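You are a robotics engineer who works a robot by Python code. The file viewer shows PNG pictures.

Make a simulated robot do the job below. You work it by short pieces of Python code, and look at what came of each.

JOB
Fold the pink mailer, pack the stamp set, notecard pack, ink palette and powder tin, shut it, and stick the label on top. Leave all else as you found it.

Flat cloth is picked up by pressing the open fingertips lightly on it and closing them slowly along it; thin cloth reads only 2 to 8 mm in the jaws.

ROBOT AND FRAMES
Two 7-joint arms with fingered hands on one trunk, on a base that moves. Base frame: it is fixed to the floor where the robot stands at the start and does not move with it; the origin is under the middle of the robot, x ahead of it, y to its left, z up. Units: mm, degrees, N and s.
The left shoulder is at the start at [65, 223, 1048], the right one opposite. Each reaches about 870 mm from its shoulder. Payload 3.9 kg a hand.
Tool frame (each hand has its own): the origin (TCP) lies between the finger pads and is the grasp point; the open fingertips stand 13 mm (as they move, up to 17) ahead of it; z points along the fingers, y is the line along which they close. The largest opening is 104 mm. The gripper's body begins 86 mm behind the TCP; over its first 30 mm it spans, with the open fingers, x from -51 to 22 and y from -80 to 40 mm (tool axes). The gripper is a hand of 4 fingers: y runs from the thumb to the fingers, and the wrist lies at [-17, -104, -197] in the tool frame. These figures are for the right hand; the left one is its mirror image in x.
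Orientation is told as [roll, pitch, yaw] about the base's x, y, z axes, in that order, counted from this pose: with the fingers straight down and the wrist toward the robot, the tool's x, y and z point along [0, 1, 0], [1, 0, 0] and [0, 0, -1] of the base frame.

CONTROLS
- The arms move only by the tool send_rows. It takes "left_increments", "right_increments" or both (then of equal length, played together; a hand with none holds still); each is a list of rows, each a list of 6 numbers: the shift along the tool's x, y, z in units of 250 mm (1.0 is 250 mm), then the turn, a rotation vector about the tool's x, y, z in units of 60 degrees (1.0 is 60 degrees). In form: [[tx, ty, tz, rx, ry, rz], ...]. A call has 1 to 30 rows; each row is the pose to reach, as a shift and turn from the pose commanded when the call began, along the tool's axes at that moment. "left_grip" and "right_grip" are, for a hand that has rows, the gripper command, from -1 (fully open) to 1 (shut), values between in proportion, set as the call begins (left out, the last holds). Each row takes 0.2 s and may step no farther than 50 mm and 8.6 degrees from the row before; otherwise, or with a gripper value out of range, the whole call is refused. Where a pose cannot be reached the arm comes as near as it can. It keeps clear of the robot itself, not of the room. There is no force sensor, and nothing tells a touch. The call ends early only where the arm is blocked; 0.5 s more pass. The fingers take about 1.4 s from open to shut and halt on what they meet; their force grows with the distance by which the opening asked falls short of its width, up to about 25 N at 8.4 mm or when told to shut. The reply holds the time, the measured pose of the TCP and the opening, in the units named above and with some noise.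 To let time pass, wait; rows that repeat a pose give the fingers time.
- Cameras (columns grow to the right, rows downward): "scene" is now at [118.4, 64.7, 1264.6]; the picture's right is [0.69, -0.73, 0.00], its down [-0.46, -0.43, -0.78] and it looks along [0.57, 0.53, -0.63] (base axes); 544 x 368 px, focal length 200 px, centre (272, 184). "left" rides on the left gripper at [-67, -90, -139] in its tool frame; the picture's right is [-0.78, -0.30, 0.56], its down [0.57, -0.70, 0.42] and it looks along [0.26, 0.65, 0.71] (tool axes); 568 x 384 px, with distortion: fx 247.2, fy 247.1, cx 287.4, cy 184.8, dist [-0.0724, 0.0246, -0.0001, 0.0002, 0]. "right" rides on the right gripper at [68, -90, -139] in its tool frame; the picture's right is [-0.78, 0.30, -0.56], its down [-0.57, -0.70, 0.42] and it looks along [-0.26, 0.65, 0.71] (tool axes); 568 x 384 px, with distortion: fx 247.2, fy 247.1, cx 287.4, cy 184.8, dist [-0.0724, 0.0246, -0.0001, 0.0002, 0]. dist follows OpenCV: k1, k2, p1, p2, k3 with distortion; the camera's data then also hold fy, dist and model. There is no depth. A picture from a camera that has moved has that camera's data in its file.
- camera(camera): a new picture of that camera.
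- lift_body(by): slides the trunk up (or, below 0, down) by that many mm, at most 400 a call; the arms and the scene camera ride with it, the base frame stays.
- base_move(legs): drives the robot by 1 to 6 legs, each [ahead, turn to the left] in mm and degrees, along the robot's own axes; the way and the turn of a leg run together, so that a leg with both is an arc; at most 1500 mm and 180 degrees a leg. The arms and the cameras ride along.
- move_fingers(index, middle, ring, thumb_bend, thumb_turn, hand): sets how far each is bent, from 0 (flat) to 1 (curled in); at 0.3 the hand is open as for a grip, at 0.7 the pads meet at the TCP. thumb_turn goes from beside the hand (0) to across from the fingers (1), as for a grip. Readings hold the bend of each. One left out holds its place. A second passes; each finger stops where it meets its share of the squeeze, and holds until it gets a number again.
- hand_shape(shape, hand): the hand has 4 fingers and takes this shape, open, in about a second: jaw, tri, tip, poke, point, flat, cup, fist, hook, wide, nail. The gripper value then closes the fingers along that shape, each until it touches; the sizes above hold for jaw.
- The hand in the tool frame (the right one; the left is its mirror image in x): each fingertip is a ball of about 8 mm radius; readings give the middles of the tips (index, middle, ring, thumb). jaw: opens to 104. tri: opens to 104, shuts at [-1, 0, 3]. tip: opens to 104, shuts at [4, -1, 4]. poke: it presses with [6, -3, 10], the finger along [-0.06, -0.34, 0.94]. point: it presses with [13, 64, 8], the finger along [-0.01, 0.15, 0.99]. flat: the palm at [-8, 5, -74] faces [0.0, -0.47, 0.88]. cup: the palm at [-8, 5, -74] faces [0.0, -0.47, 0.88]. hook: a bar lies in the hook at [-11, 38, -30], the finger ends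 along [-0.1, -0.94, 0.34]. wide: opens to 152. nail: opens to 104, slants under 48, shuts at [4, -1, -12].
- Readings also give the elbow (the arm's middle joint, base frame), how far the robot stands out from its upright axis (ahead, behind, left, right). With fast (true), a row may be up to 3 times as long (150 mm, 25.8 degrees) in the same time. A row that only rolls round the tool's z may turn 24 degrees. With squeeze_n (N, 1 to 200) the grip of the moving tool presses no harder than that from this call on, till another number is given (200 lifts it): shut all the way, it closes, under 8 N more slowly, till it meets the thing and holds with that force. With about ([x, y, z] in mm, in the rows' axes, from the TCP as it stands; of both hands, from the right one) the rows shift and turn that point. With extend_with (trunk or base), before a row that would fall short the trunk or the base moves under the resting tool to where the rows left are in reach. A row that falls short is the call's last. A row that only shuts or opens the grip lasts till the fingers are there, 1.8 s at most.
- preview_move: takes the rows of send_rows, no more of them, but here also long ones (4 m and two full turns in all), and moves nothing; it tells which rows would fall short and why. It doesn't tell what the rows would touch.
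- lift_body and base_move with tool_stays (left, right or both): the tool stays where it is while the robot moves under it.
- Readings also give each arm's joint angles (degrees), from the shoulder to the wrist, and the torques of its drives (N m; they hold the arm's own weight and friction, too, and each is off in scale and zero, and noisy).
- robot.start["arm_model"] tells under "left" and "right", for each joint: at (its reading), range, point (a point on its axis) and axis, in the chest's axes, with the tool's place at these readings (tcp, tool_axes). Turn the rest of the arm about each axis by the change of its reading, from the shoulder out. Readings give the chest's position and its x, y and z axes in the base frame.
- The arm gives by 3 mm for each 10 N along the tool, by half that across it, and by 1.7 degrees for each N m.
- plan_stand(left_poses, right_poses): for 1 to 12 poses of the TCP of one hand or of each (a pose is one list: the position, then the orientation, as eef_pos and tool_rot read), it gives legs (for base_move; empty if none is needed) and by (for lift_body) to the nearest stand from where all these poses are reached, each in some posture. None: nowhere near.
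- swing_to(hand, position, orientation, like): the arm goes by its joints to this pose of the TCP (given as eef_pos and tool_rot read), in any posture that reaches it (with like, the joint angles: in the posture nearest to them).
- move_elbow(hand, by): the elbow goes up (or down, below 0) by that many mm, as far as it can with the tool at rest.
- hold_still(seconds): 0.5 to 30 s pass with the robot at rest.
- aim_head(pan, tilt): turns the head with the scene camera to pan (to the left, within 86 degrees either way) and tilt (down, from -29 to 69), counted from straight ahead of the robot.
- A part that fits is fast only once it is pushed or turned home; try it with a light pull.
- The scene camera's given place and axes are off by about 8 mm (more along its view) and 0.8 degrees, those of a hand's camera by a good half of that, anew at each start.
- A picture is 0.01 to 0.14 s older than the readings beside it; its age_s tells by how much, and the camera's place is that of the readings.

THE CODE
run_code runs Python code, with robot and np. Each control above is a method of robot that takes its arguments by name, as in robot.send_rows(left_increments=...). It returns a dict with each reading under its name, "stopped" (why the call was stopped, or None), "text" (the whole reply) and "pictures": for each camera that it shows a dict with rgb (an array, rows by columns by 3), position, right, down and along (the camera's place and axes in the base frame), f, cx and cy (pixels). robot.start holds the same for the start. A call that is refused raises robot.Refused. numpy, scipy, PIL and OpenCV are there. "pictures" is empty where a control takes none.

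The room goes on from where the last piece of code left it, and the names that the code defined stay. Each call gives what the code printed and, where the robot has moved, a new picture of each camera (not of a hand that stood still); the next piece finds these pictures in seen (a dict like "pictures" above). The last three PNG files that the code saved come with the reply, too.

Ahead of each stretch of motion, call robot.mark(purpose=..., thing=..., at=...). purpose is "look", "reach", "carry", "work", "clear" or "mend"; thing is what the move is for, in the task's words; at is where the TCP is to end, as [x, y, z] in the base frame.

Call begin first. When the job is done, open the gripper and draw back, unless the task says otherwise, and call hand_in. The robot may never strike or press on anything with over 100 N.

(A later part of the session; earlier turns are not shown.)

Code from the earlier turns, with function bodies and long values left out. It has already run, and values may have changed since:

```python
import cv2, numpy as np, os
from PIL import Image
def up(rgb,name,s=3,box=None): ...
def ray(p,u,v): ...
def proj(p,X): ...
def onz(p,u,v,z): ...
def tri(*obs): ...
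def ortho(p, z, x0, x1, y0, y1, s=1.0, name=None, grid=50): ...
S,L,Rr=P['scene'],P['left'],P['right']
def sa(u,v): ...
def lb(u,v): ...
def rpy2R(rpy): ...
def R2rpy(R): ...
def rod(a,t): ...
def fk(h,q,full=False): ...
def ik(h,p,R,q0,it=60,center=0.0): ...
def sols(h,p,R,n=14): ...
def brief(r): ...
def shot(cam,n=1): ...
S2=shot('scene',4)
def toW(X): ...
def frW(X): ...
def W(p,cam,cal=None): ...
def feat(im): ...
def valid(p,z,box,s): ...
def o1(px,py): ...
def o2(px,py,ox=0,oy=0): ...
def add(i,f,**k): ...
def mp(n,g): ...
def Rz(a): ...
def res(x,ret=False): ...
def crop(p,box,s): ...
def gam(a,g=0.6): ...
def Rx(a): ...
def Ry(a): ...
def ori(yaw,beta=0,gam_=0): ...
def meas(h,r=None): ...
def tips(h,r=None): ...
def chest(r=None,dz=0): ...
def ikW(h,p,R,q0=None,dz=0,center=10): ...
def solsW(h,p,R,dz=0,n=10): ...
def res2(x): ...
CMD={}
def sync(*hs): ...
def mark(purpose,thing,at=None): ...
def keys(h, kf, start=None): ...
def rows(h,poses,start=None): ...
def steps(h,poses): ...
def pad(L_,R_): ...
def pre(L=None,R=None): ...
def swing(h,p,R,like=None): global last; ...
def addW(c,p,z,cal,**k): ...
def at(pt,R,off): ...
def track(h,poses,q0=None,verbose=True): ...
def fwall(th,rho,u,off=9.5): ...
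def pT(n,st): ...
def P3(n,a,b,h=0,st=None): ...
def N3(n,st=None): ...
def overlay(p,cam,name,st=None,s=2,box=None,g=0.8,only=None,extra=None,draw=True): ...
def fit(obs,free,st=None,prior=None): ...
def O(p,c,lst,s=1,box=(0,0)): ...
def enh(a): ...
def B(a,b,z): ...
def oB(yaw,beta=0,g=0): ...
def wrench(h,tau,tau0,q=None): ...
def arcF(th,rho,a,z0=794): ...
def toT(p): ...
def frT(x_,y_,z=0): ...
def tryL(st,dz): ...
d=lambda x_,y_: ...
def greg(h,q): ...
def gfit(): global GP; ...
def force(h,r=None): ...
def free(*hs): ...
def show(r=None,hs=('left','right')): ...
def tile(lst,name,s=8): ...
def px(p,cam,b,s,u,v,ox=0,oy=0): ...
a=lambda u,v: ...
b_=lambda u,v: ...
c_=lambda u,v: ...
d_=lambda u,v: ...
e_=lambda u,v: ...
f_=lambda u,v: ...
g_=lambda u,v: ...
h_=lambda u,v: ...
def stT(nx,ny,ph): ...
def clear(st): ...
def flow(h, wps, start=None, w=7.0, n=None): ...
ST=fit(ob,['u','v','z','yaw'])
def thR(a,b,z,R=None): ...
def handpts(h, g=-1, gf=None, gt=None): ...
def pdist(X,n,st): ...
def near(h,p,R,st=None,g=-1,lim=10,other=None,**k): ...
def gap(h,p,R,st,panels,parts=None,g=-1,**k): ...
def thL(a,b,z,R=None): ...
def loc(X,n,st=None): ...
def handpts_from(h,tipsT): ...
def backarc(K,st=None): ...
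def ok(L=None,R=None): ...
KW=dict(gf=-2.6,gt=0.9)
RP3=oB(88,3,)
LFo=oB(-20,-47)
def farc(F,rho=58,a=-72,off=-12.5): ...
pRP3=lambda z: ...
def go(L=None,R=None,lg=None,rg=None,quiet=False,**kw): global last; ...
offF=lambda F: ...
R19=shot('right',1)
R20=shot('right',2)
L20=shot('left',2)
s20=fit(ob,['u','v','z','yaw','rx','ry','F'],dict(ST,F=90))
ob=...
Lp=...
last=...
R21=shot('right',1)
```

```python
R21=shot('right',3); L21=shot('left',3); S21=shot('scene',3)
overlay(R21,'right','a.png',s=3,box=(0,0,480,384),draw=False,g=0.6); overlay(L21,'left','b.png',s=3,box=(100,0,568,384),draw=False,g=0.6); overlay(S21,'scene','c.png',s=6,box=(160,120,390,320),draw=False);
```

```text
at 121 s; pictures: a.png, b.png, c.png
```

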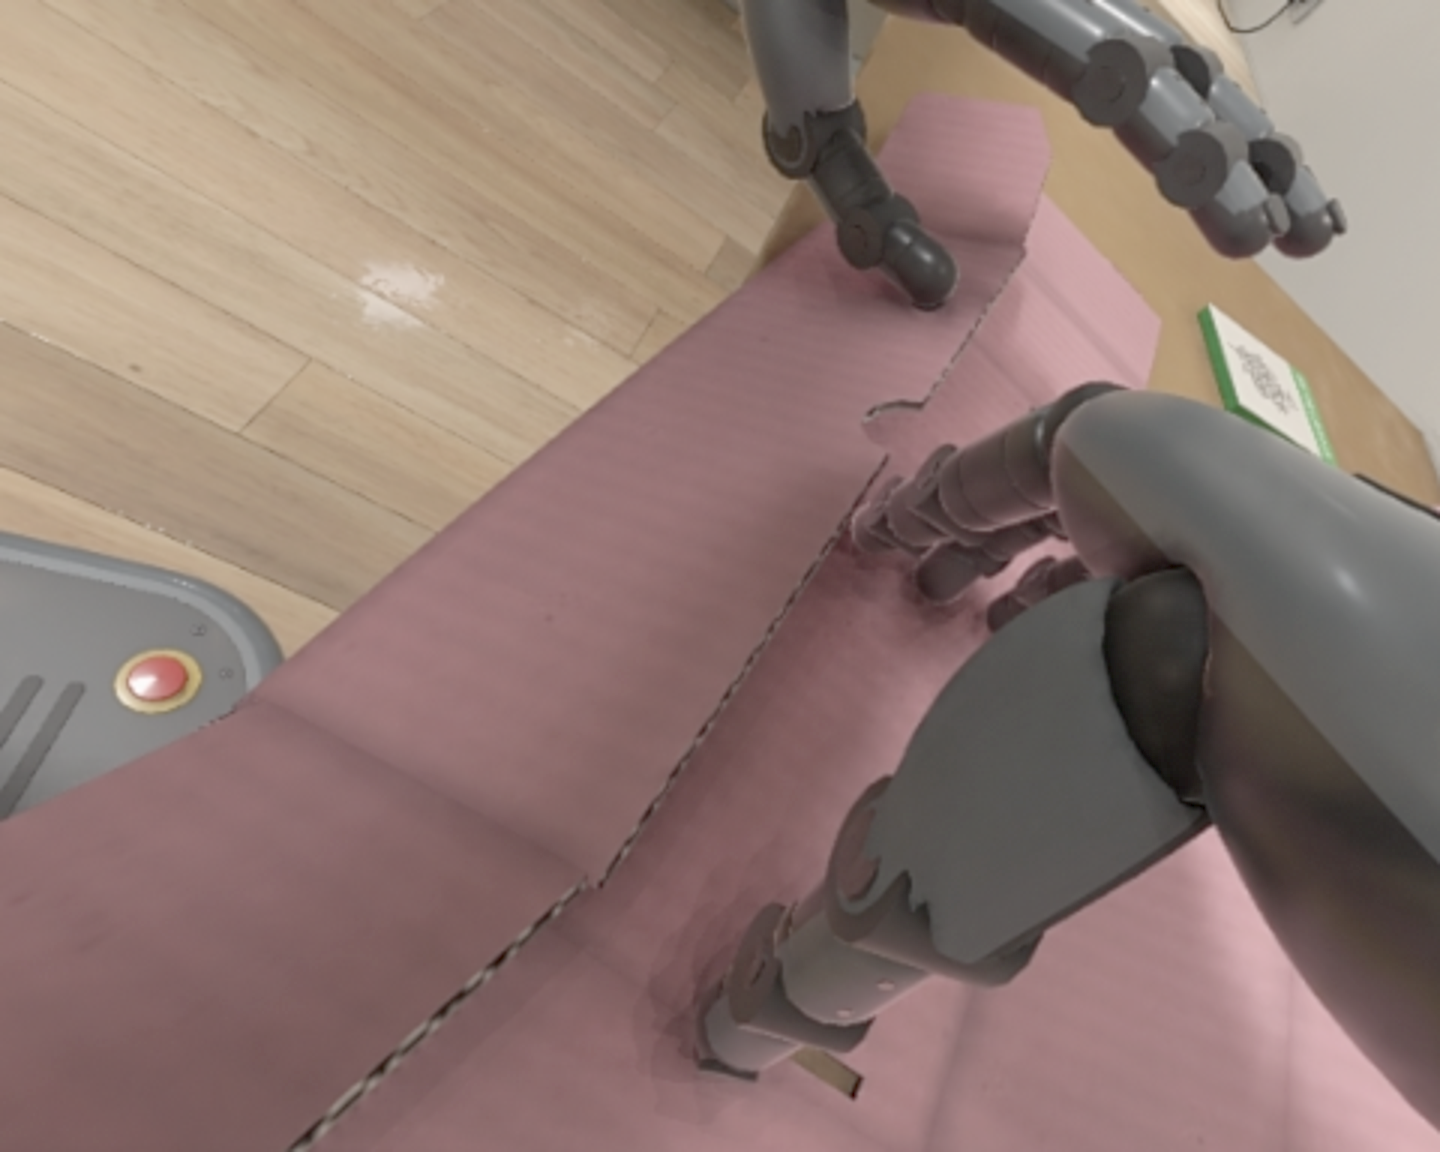

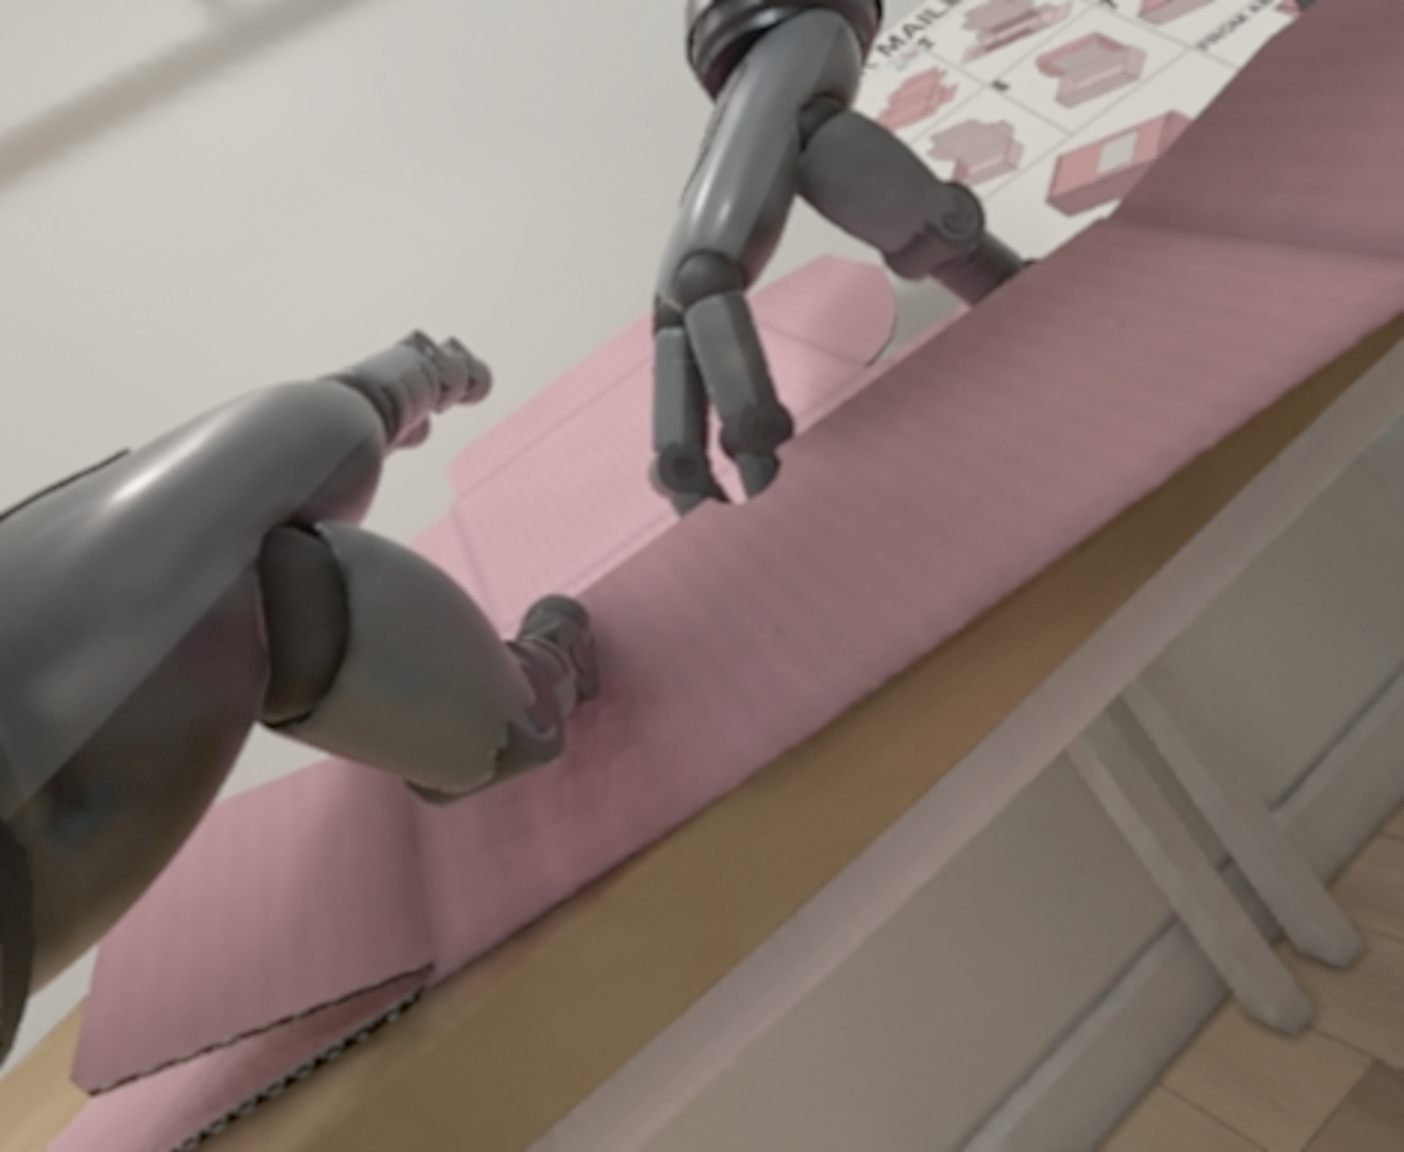

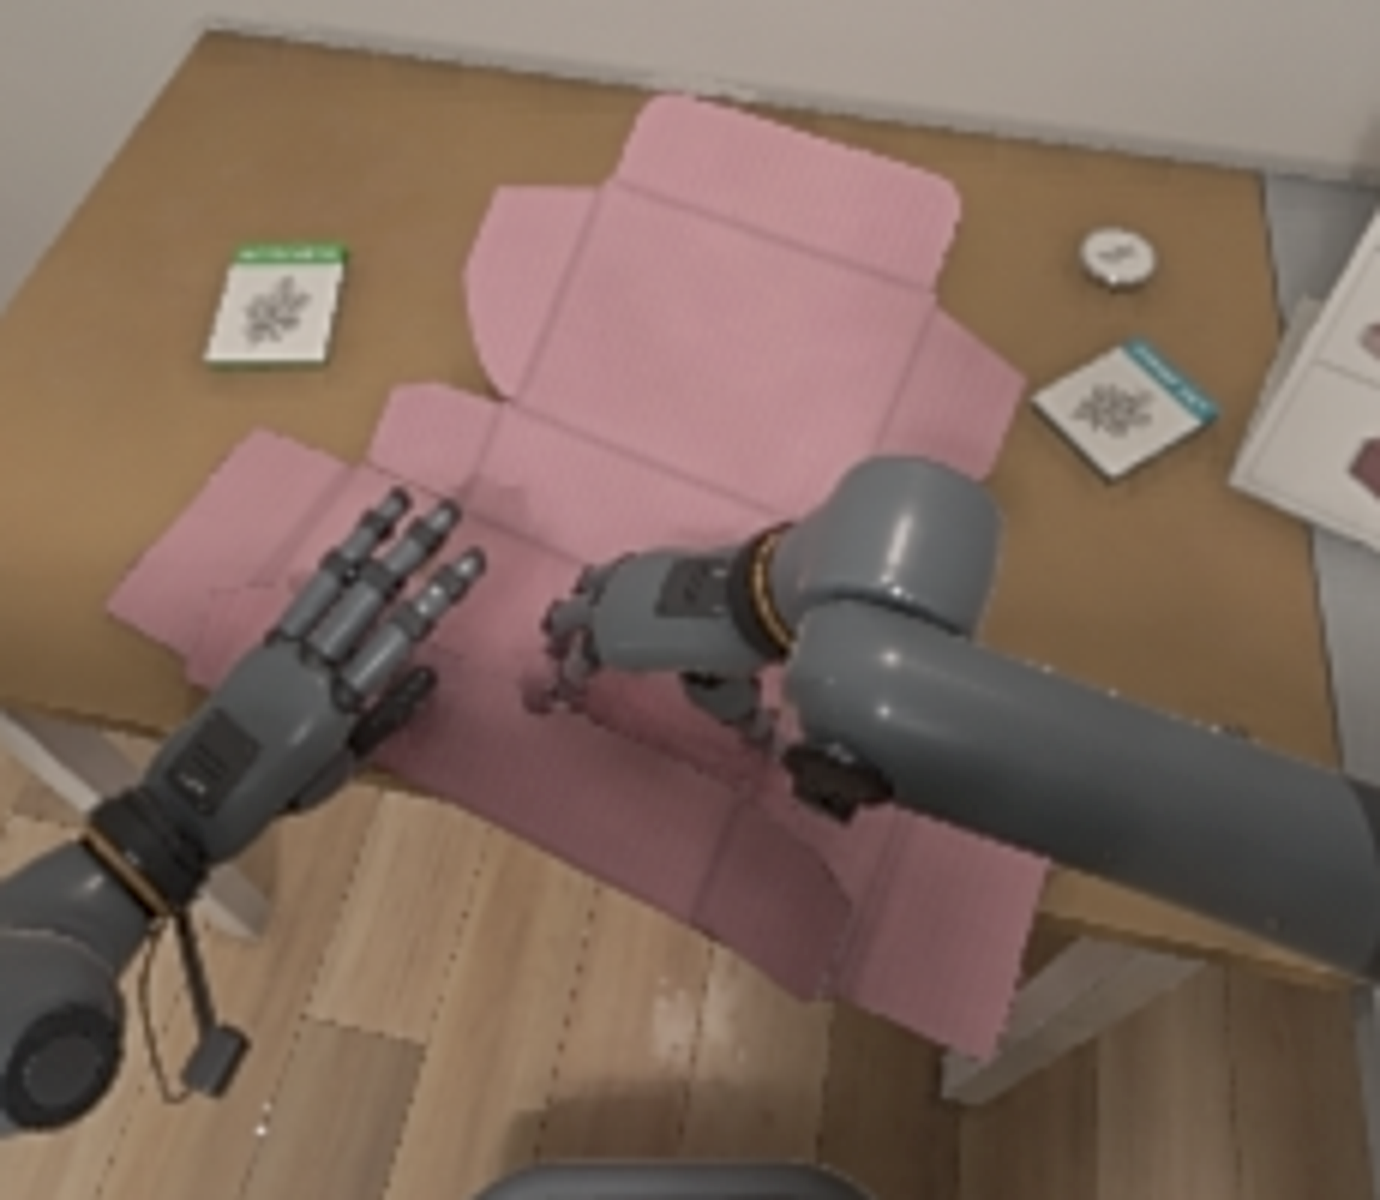

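```python
ob=O(R21,'right',[('B',(115,58),(858,1086)),('iL',(-272.5,73.3),(1161,322)),('F',(117.5,-151.3,-3),(598,881)),('F',(-117.5,-151.3,-3),(1022,250)),('F',(-11,-151.3,-3),(922,402)),('F',(11,-151.3,-3),(885,453)),('eFL',(-193,-135,-3),(1037,108)),('F',(117.5,-79,-3),(247,697))],3)
ob+=O(L21,'left',[('F',(-11,-151.3,-3),(722,503)),('F',(11,-151.3,-3),(778,466)),('F',(117.5,-151.3,-3),(1103,218)),('eFL',(-117.5,-82,-3),(432,962)),('eFL',(-190,-82,-3),(92,1090))],3,(100,0))
ob+=O(S21,'scene',[('iL',(-272.5,-73.3),(107,606)),('iL',(-272.5,73.3),(262,429)),('iR',(272.5,-73.3),(989,1063)),('dL',(-174,278),(497,186)),('dR',(174,278),(1026,381))],6,(160,120))
s21=fit(ob,['u','v','yaw','F','eFL','K'],dict(ST,F=155,yaw=-28))
ST.update(s21); print(toT([ST['u'],ST['v'],0]),loc(tips('left')[3],'F'),[loc(t,'B') for t in tips('right')])
THS=np.array([-7.5,-8,0.])
Lp=keys('left',[(3,CMD['left'][0]+[-2,-3,22],LFo)]+[(4+i,farc(F,rho=55,a=-66,off=-13),LFo) for i,F in enumerate(range(130,49,-13))]+[(13,at(B(-90,-150,835),LFo,THS),LFo)])
mark('clear','pink mailer (front wall)',Lp[-1][0])
if ok(Lp): go(Lp)
R22=shot('right',2); L22=shot('left',2); S22=shot('scene',2)
overlay(R22,'right','a.png',dict(ST,F=70),s=2.5,g=0.6); overlay(L22,'left','b.png',dict(ST,F=70),s=2.5,g=0.6);
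```

```text
{'u': (-44.7, 0.3), 'v': (-78.8, 0.3), 'yaw': (-27.4, 0.1), 'F': (144.6, 0.4), 'eFL': (-23.2, 1.1), 'K': (35.0, 2.5)} res [-0.9, 2.5, -1.4, 1.8, -0.4, -0.3, 0.3, 1.3, -1.6, 2.1, -0.2, 1.2, 0.6, 0.6, 2.1, -0.2, -3.8, 0.1, 0.0, -3.9, -0.4, -0.2, 2.1, 1.2, -6.3, 3.6, -0.0, -0.4, -0.1, -0.8, 0.2, -0.4, 0.4, -0.3, 0.5, -0.8]
[-59.48  62.47   0.  ] [ -62.6 -133.1  -12.7] [array([-0.6, -6.5,  9.3]), array([-4.2, 16.1,  8.7]), array([-6.8, 40. , 12.3]), array([117.9,  18.1,  15.1])]
steps {'left': (np.float64(15.4), np.float64(0.0))} 13
every row is in reach
left fingertips at the last pose, as now bent (base frame): [[640.0, 252.0, 928.0], [616.0, 270.0, 932.0], [587.0, 268.0, 928.0], [620.0, 210.0, 855.0]]
t 125.0 stopped: None
  left [-194.8 -162.4  841.1] err [ 1.2 -1.   0.2] [-0.1 -0.2  0.1] w 87.0 q [31, 84, -114, 125, 75, 64, -34] F [ 0.6 -0.8  0.4]
at 125 s; pictures: scene, left, a.png, b.png
```

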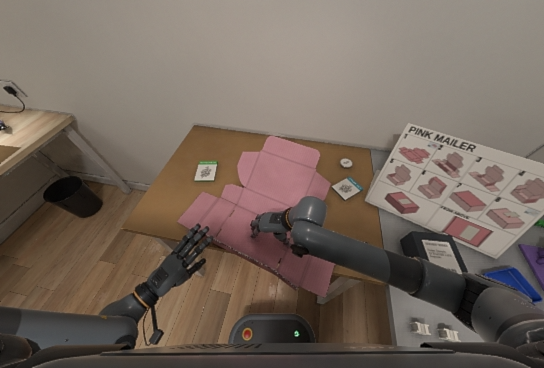

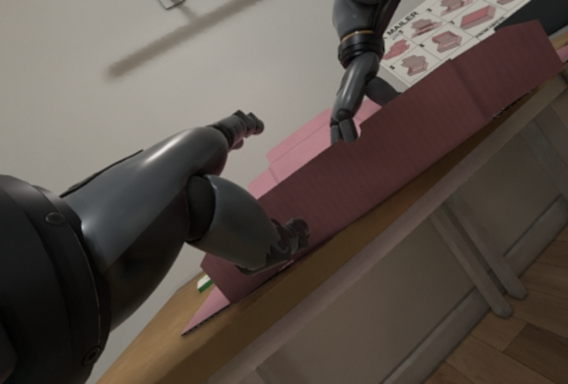

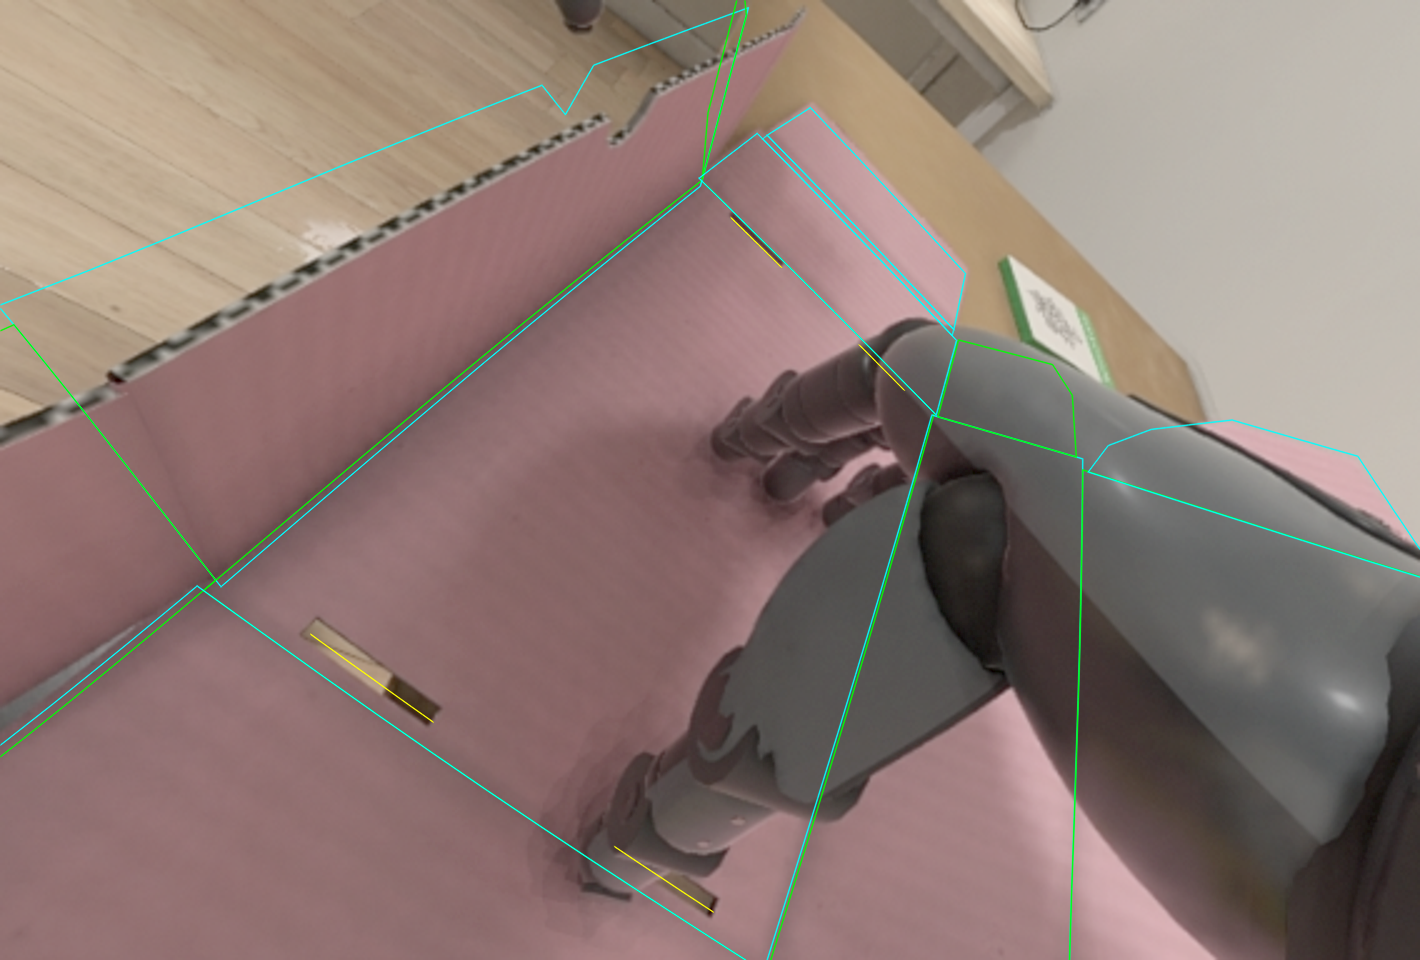

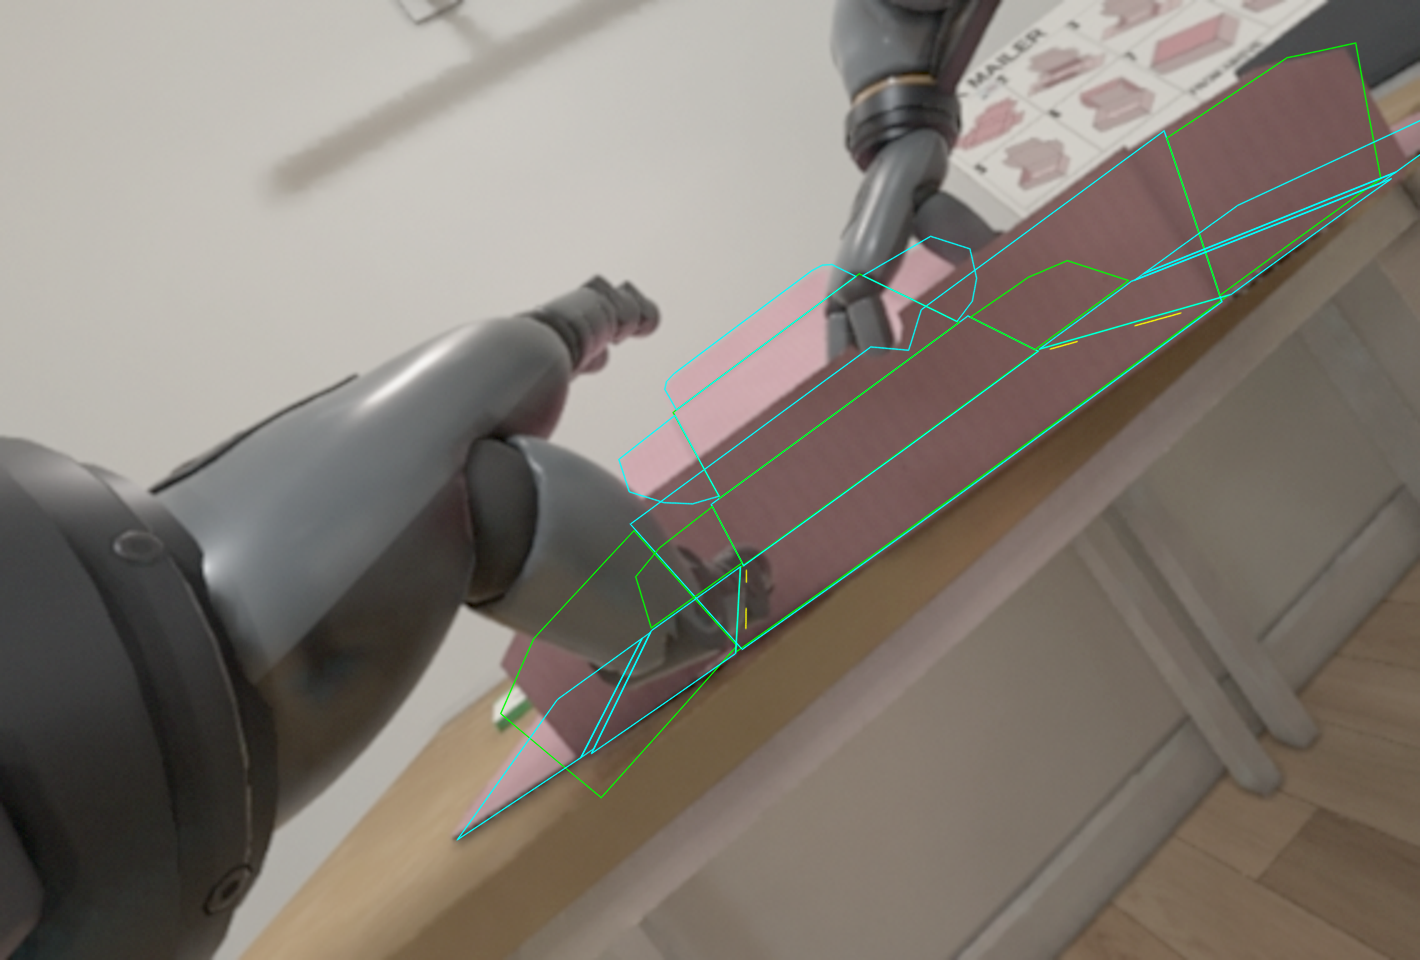

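```python
ob=O(R22,'right',[('B',(115,-58),(309,627)),('B',(115,-26),(436,716)),('B',(115,58),(714,906)),('B',(-115,-58),(731,213)),('B',(-115,-26),(781,262)),('iL',(-272.5,-73.3),(812,102)),('iL',(-272.5,73.3),(967,268)),('F',(117.5,-151.3),(122,380)),('F',(11,-151.3),(610,122)),('F',(-11,-151.3),(658,93)),('eFL',(-193,-135),(806,12))],2.5)
ob+=O(L22,'left',[('iL',(-272.5,-73.3),(454,836)),('eFL',(-193,-135,-3),(501,664)),('eFR',(193,-135,-3),(1349,47)),('F',(117.5,-151.3,-3),(1124,147)),('F',(-11,-151.3,-3),(851,350)),('F',(11,-151.3,-3),(900,314))],2.5)
s22=fit(ob,['u','v','yaw','F','eFL','eFR'],dict(ST,F=85,eFL=-5,eFR=-5))
ST.update(s22); print(toT([ST['u'],ST['v'],0]),[toT(P3('B',*k))[1].round() for k in((-120,-79),(120,-79),(-272,-73),(272,-73),(272,73))],[loc(t,'B') for t in tips('right')],last['left_fingertips'],last['left_bend'])
overlay(S22,'scene','a.png',s=6,box=(160,120,390,320));
```

```text
{'u': (-46.1, 0.3), 'v': (-78.7, 0.4), 'yaw': (-27.5, 0.1), 'F': (83.9, 0.4), 'eFL': (-7.3, 1.2), 'eFR': (-7.3, 0.8)} res [1.3, -0.2, -0.8, -0.6, -0.5, -0.4, 0.0, 1.0, 0.1, 1.3, -0.7, 1.8, -0.8, 1.6, 4.7, -0.4, -1.6, 0.4, -2.6, 2.7, -0.8, 5.8, 0.1, 2.1, -0.8, 0.4, -0.6, -1.5, 3.0, -1.7, 1.6, -1.3, 1.0, -1.0]
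[-60.88  62.21   0.  ] [np.float64(16.0), np.float64(-45.0), np.float64(60.0), np.float64(-77.0), np.float64(64.0)] [array([ 0.7, -6. ,  9.2]), array([-3. , 16.5,  8.6]), array([-5.8, 40.5, 12.1]), array([119. ,  19.4,  15. ])] [[-17.0, 95.0, -24.8], [11.1, 105.5, -19.3], [38.6, 96.2, -24.1], [-8.1, -2.6, -1.5]] [0.0, 0.0, 0.0, 0.78, 0.98]
at 125 s; pictures: a.png
```

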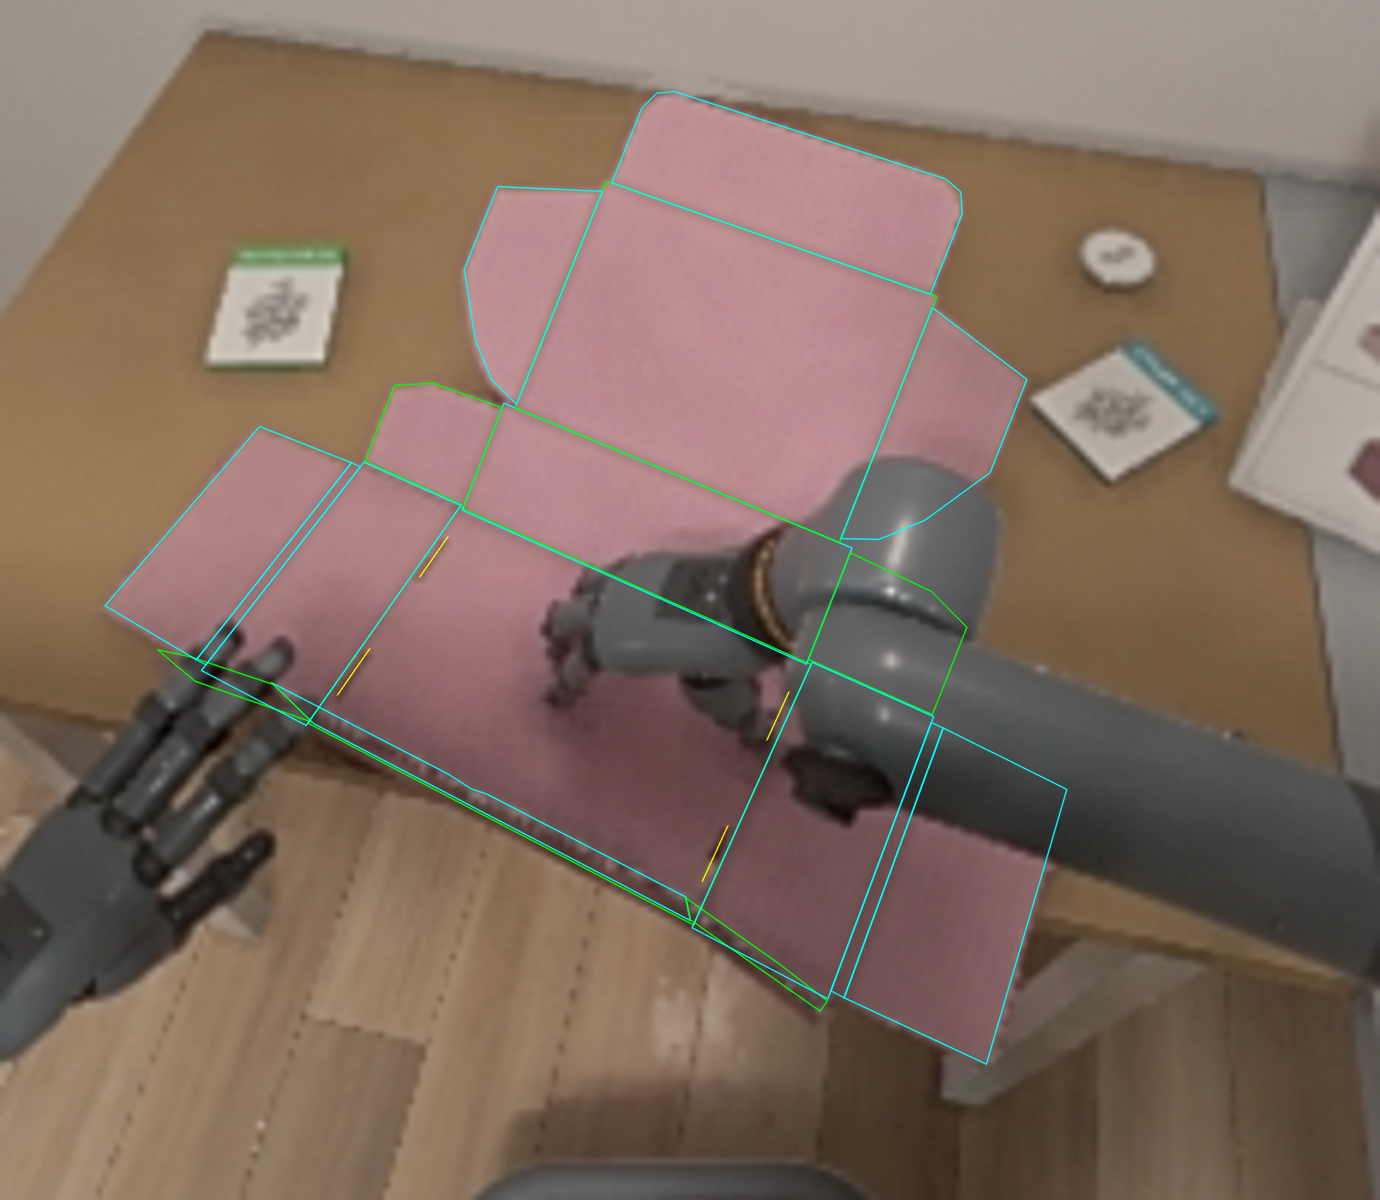

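```python
ST.update(K=35,D=-1.5,dL=8,dR=2,oR=2.7)
IDX=np.array([7,8.5,4.])
def paddle(K,a=92,rho=108,gp=0,st=None):
    st=dict(st or ST,K=K,D=np.interp(K,[35,100],[-1.5,4]))
    R=Rz(st['yaw'])@Rx(K-96)@ori(np.interp(K,[35,90],[92,98]),np.interp(K,[35,120],[-48,-38]))
    return at(P3('D',a,79+rho,-11-gp,st),R,IDX),R
LHo=oB(-20,0); pLH=lambda z:B(-245,-10,z)
q=None
for K,a in((35,230),(35,150),(35,92),(50,92),(70,92),(90,92),(110,92),(130,92),(148,92)):
    p,R=paddle(K,a,rho=118 if K<50 else 105,gp=8 if K==35 else 0); q,e=ikW('right',p,R,q0=q,center=1); s_=dict(ST,K=K,D=np.interp(K,[35,100],[-1.5,4]))
    print(K,p.round(),q.round().astype(int).tolist(),round(e,1),(p+R@[-17,-104,-197]).round(),near('right',p,R,s_,g=0.95),'| L',near('left',pLH(815),LHo,s_,g=-0.4,lim=12)[:150] if K>100 else '')
print(solsW('left',pLH(815),LHo))
```

```text
35 [251. -24. 845.] [8, 40, -11, 64, 137, -76, -48] 0.0 [470. -70. 850.] wrist/table:5 | L 
35 [180.  13. 845.] [11, 31, -10, 66, 128, -70, -44] 0.0 [399. -33. 850.] idx/dR-:9 idxP/dR-:10 wrist/table:5 | L 
35 [129.  40. 845.] [15, 24, -10, 65, 122, -67, -42] 0.0 [347.  -6. 850.] idx/D-:8 idxP/D-:8 idx/dR-:9 idxP/dR-:8 palm/dR-:9 thP/dR-:7 thM/dR-:6 wrist/table:5 | L 
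50 [115.  14. 868.] [7, 25, -9, 82, 116, -64, -48] 0.0 [334. -26. 888.] idx/D-:-0 idxP/D-:1 th/D-:6 idx/dR-:3 idxP/dR-:2 palm/dR-:4 th/dR-:4 thP/dR-:1 thM/dR-:0 | L 
70 [102. -11. 891.] [1, 27, -9, 98, 108, -61, -56] 0.0 [317. -49. 937.] idx/D-:-0 idxP/D-:3 th/D-:6 idx/dR-:6 idxP/dR-:4 palm/dR-:8 th/dR-:5 thP/dR-:4 thM/dR-:3 | L 
90 [ 86. -41. 903.] [-6, 30, -12, 114, 98, -56, -65] 0.0 [292. -88. 977.] idx/D-:-0 idxP/D-:4 th/D-:7 idx/dR-:8 idxP/dR-:6 th/dR-:7 thP/dR-:6 thM/dR-:7 | L 
110 [ 69. -73. 903.] [-15, 32, -18, 127, 83, -47, -73] 0.0 [ 258. -146.  998.] idx/D-:-0 idxP/D-:5 th/D-:7 idx/dR-:9 idxP/dR-:8 th/dR-:7 thP/dR-:6 thM/dR-:7 | L idx/iL+:0 mid/iL+:0 rng/iL+:3 th/iL+:2 idx/table:3 mid/table:3 rng/table:6 th/table:5
130 [  54. -103.  890.] [-24, 33, -27, 134, 66, -36, -86] 0.0 [ 224. -207.  991.] idx/D-:-0 idxP/D-:4 th/D-:7 idx/dR-:10 idxP/dR-:8 th/dR-:7 thP/dR-:6 thM/dR-:7 | L idx/iL+:0 mid/iL+:0 rng/iL+:3 th/iL+:2 idx/table:3 mid/table:3 rng/table:6 th/table:5
148 [  43. -125.  869.] [-29, 35, -36, 134, 56, -22, -103] 0.0 [ 199. -256.  960.] idx/D-:-0 idxP/D-:4 th/D-:7 idx/dR-:10 idxP/dR-:8 th/dR-:7 thP/dR-:6 thM/dR-:7 | L idx/iL+:0 mid/iL+:0 rng/iL+:3 th/iL+:2 idx/table:3 mid/table:3 rng/table:6 th/table:5
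[([2, 48, -17, 104, 63, -55, -29], [-420, -376, 1059]), ([0, 23, 0, 102, 48, -74, -43], [-323, -382, 992]), ([25, 76, -58, 107, 77, -26, -15], [-477, -314, 1187]), ([85, -16, 142, 102, 143, 83, 39], [-79, -149, 1191]), ([10, 61, -31, 83, -87, 42, 127], [-455, -344, 1115]), ([54, 79, -103, 93, -18, 12, 89], [-467, -265, 1243])]
at 125 s; pictures: none, as the robot has not moved
```

```python
dz_=lambda u,v:px(S2,'scene',(390,215),8,u,v); lz=lambda u,v:(W(L,'left'),*lb(u,v)[1:])
print(tri(dz_(195,122),lz(417,118)),tri(dz_(280,420),lz(515,47)),tri(dz_(100,192),lz(490,173)),tri(dz_(178,458),lz(552,103)))
print([onz(*dz_(*k),873).round() for k in((195,122),(515,148),(655,450),(280,420),(275,185),(492,205),(646,551),(396,520))])
CARD=np.array([[378,48,801],[734,-180,800],[460,175,1063.]])
def env(h,p,R,q=None,g=0,lim=35):
    N,Pn,Rd=handpts(h,g); X=p+Pn@R.T; N=list(N); Rd=list(Rd)
    if q is not None:
        c,A=chest(); pts=fk(h,q,True)[2]; el=A@pts[3]+c; wr=A@pts[5]+c
        X=np.vstack([X,np.linspace(wr,el,8)]); N+=['fore']*8; Rd+=[48]*8
    Rd=np.array(Rd); e1=CARD[1]-CARD[0]; e2=CARD[2]-CARD[0]; l1,l2=np.linalg.norm(e1),np.linalg.norm(e2); e1,e2=e1/l1,e2/l2
    Y=X-CARD[0]; cp=np.outer(np.clip(Y@e1,0,l1),e1)+np.outer(np.clip(Y@e2,0,l2),e2); dc=np.linalg.norm(Y-cp,axis=1)-Rd
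    dd=np.linalg.norm(X-np.clip(X,[430,-265,800],[560,-100,882]),axis=1)-Rd
    return ' '.join(f'{N[d.argmin()]}/{nm}:{d.min():.0f}' for nm,d in(('card',dc),('disp',dd)) if d.min()<lim)
def paddle(K,a=92,rho=108,gp=0,st=None):
    st=dict(st or ST,K=K,D=np.interp(K,[35,100],[-1.5,4]))
    R=Rz(st['yaw'])@Rx(np.interp(K,[35,60,150],[-56,-35,54]))@ori(np.interp(K,[35,55,90],[78,88,98]),np.interp(K,[35,70,130],[-25,-32,-38]))
    return at(P3('D',a,79+rho,-11-gp,st),R,IDX),R
q=None
for K,a,gp in((35,205,12),(35,170,12),(35,140,12),(42,110,4),(50,92,0),(70,92,0),(90,92,0),(110,92,0),(130,92,0),(148,92,0)):
    p,R=paddle(K,a,rho=np.interp(K,[35,60],[125,105]),gp=gp); q,e=ikW('right',p,R,q0=q,center=1); s_=dict(ST,K=K,D=np.interp(K,[35,100],[-1.5,4]))
    print(K,p.round(),q.round().astype(int).tolist(),round(e,1),(p+R@[-17,-104,-197]).round(),near('right',p,R,s_,g=0.95,lim=6),env('right',p,R,q))
```

```text
(array([ 446.6, -101.5,  890.1]), [12.6, 12.6]) (array([ 431.1, -215. ,  870.5]), [0.7, 0.7]) (array([ 448.5, -107.3,  806.9]), [0.5, 0.5]) (array([ 436.2, -210.4,  804. ]), [0.4, 0.4])
[array([ 450., -107.,  873.]), array([ 567., -120.,  873.]), array([ 552., -227.,  873.]), array([ 430., -215.,  873.]), array([ 469., -132.,  873.]), array([ 546., -142.,  873.]), array([ 530., -258.,  873.]), array([ 453., -247.,  873.])]
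35 [236.  -4. 850.] [18, 49, -25, 76, 121, -69, -30] 0.0 [439.   3. 942.]  fore/card:27
35 [205.  12. 850.] [20, 45, -25, 76, 117, -68, -27] 0.0 [408.  19. 942.]  fore/card:30
35 [178.  26. 850.] [21, 41, -25, 75, 113, -67, -25] 0.0 [382.  33. 942.] idxP/dR-:5 palm/dR-:4 fore/card:32
42 [144.  26. 866.] [18, 40, -23, 83, 109, -63, -26] 0.0 [348.  25. 957.] idx/D-:2 idxP/D-:0 idx/dR-:3 idxP/dR-:-3 palm/dR-:-6 th/dR-:2 thP/dR-:-8 thM/dR-:-11 
50 [120.  19. 877.] [15, 38, -22, 90, 106, -59, -29] 0.0 [324.  11. 966.] idx/D-:-1 idxP/D-:-3 palm/D-:-3 th/D-:5 idxP/dR-:-3 palm/dR-:-7 th/dR-:0 thP/dR-:-8 thM/dR-:-12 
70 [103. -11. 893.] [6, 39, -19, 105, 102, -54, -43] 0.0 [306. -37. 984.] idx/D-:-0 idxP/D-:1 idxP/dR-:4 palm/dR-:4 th/dR-:4 thP/dR-:1 thM/dR-:0 
90 [ 87. -41. 905.] [-2, 40, -19, 118, 95, -49, -56] 0.0 [ 282.  -82. 1005.] idx/D-:-0 idxP/D-:3 
110 [ 70. -73. 904.] [-11, 42, -24, 130, 79, -38, -65] 0.0 [ 252. -147. 1010.] idx/D-:-0 idxP/D-:4 
130 [  54. -103.  890.] [-19, 42, -32, 135, 65, -27, -80] 0.0 [ 224. -207.  991.] idx/D-:-0 idxP/D-:4 
148 [  43. -125.  869.] [-25, 41, -41, 133, 49, -15, -92] 0.0 [ 199. -256.  960.] idx/D-:-0 idxP/D-:4
at 125 s; pictures: none, as the robot has not moved
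```

```python
ps=shot('scene',3); pl=shot('left',2); pr=shot('right',2)
overlay(ps,'scene','s.png',s=3)
overlay(pl,'left','l.png',s=2)
overlay(pr,'right','r.png',s=2)
show()
```

```text
t 125.0 stopped: None
  left [-194.8 -162.4  841.1] err [ 1.2 -1.   0.2] [-0.1 -0.2  0.1] w 87.0 q [31, 84, -114, 125, 75, 64, -34] F [ 0.6 -0.8  0.4]
  right [ 11.  -94.3 816.8] err [-3.6  0.4  5. ] [0.9 1.  0.2] w 104.0 q [19, 40, -60, 118, 36, -55, -2] F [  2.1  -1.2 -10.8]
at 125 s; pictures: s.png, l.png, r.png
```

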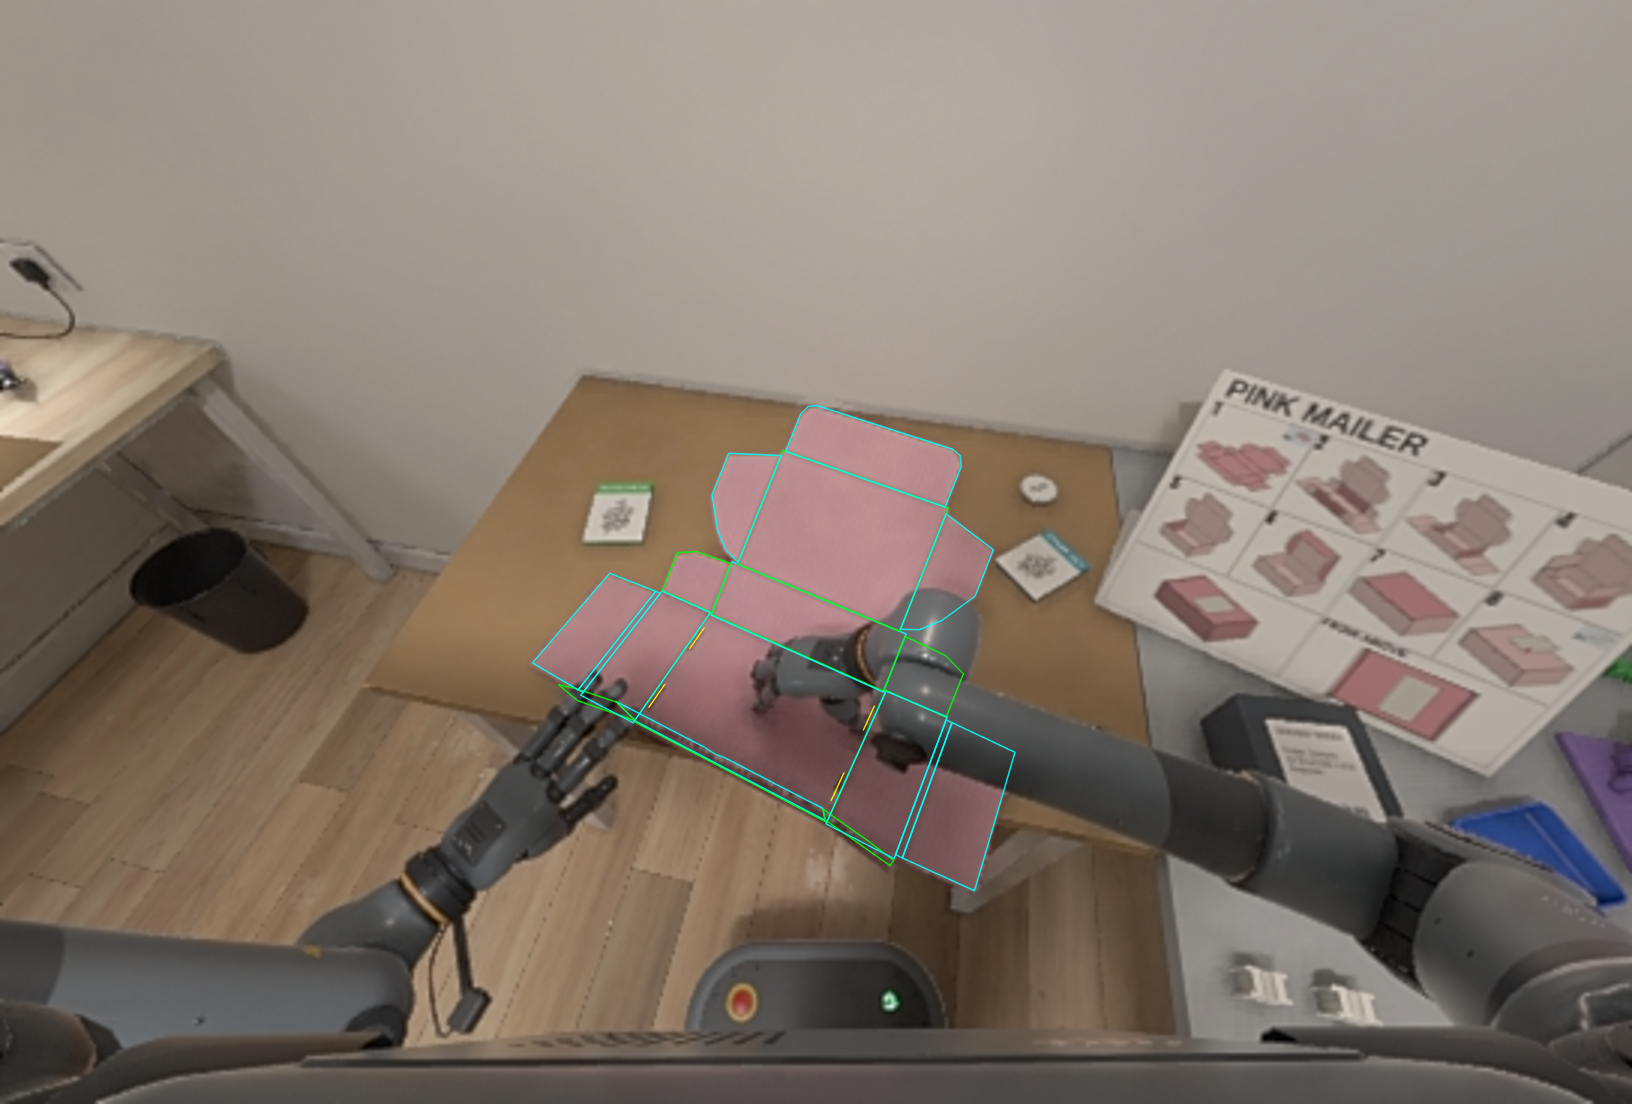

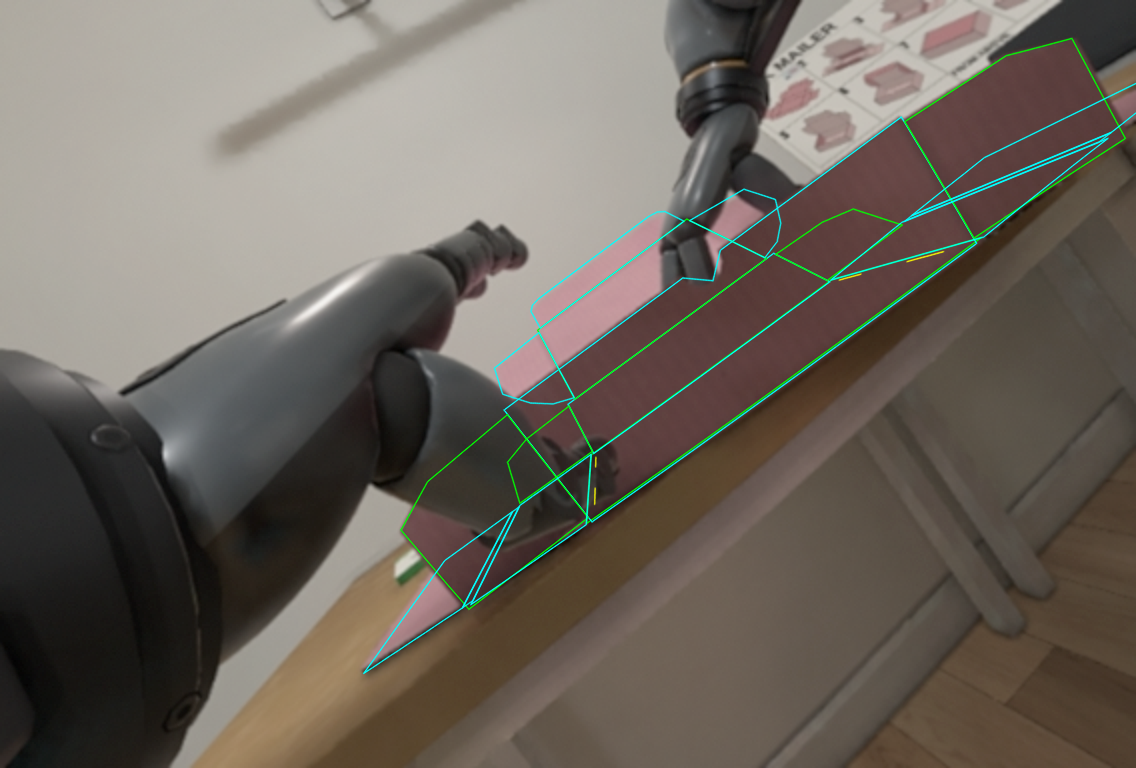

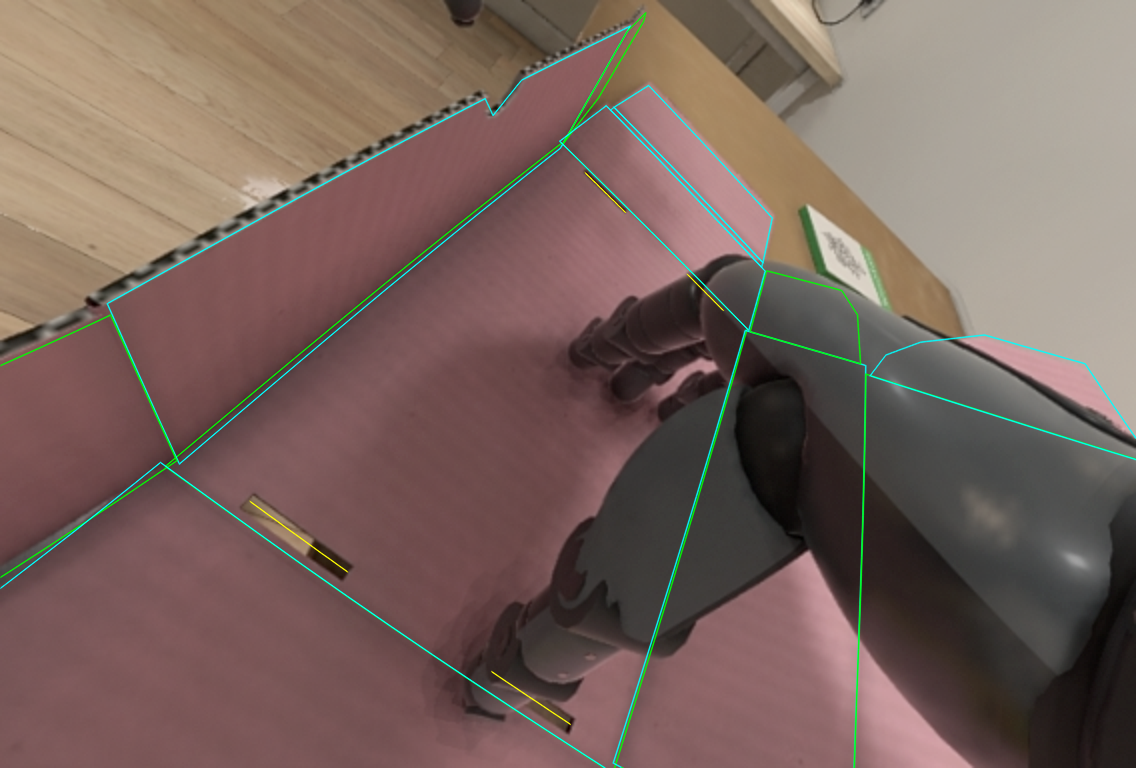

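```python
LHo=oB(-20,0); pLH=lambda z:B(-245,-10,z)
p0,R0_=CMD['left']
print(loc(p0,'B'))
L=flow('left',[(B(-160,-150,880),oB(-15,-30),35),(B(-240,-85,885),oB(-19,-10),35),(pLH(845),LHo,30),(pLH(820),LHo,15)])
print(len(L))
track('left',L)
for i,(p,R) in enumerate(L):
    print(i,near('left',p,R,g=-0.4,lim=12,other=(*CMD['right'],-1)))
ok(L=L)
print(solsW('left',pLH(810),LHo))
up(gam(crop(ps,(355,110,544,270),1),0.9) if False else ps['rgb'],'c.png',s=7,box=(355,110,544,270))
```

```text
[ -94.7 -142.6   37.9]
11
0 [34, 93, -113, 130, 75, 56, -31] 0.0 [-498. -355. 1261.]
3 [42, 107, -105, 134, 73, 27, -15] 0.0 [-494. -384. 1326.]
6 [68, 95, -117, 116, 34, 8, 36] 0.0 [-485. -317. 1310.]
9 [73, 80, -123, 105, 34, 4, 44] 0.0 [-457. -247. 1287.]
10 [69, 79, -120, 103, 33, 4, 43] 0.0 [-457. -246. 1275.]
0 
1 
2 
3 
4 
5 
6 
7 
8 
9 
10 idx/iL+:5 mid/iL+:5 rng/iL+:8 th/iL+:7 idx/table:8 mid/table:8 rng/table:11 th/table:10
steps {'left': (np.float64(40.2), np.float64(6.8))} 11
every row is in reach
left fingertips at the last pose, as now bent (base frame): [[521.0, 432.0, 844.0], [500.0, 453.0, 839.0], [470.0, 456.0, 843.0], [475.0, 345.0, 820.0]]
[([2, 47, -18, 103, 63, -55, -30], [-418, -376, 1057]), ([2, 15, 6, 101, 42, -79, -48], [-288, -376, 981]), ([2, 41, -6, 83, -109, 59, 124], [-398, -371, 1039]), ([18, 69, -47, 84, -74, 33, 124], [-467, -324, 1150]), ([79, -18, 120, 88, -36, -84, -118], [-81, -155, 1173]), ([84, -16, 142, 101, 144, 82, 39], [-80, -150, 1187]), ([59, 78, -109, 95, -3, 9, 76], [-463, -257, 1249])]
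at 125 s; pictures: scene, c.png
```

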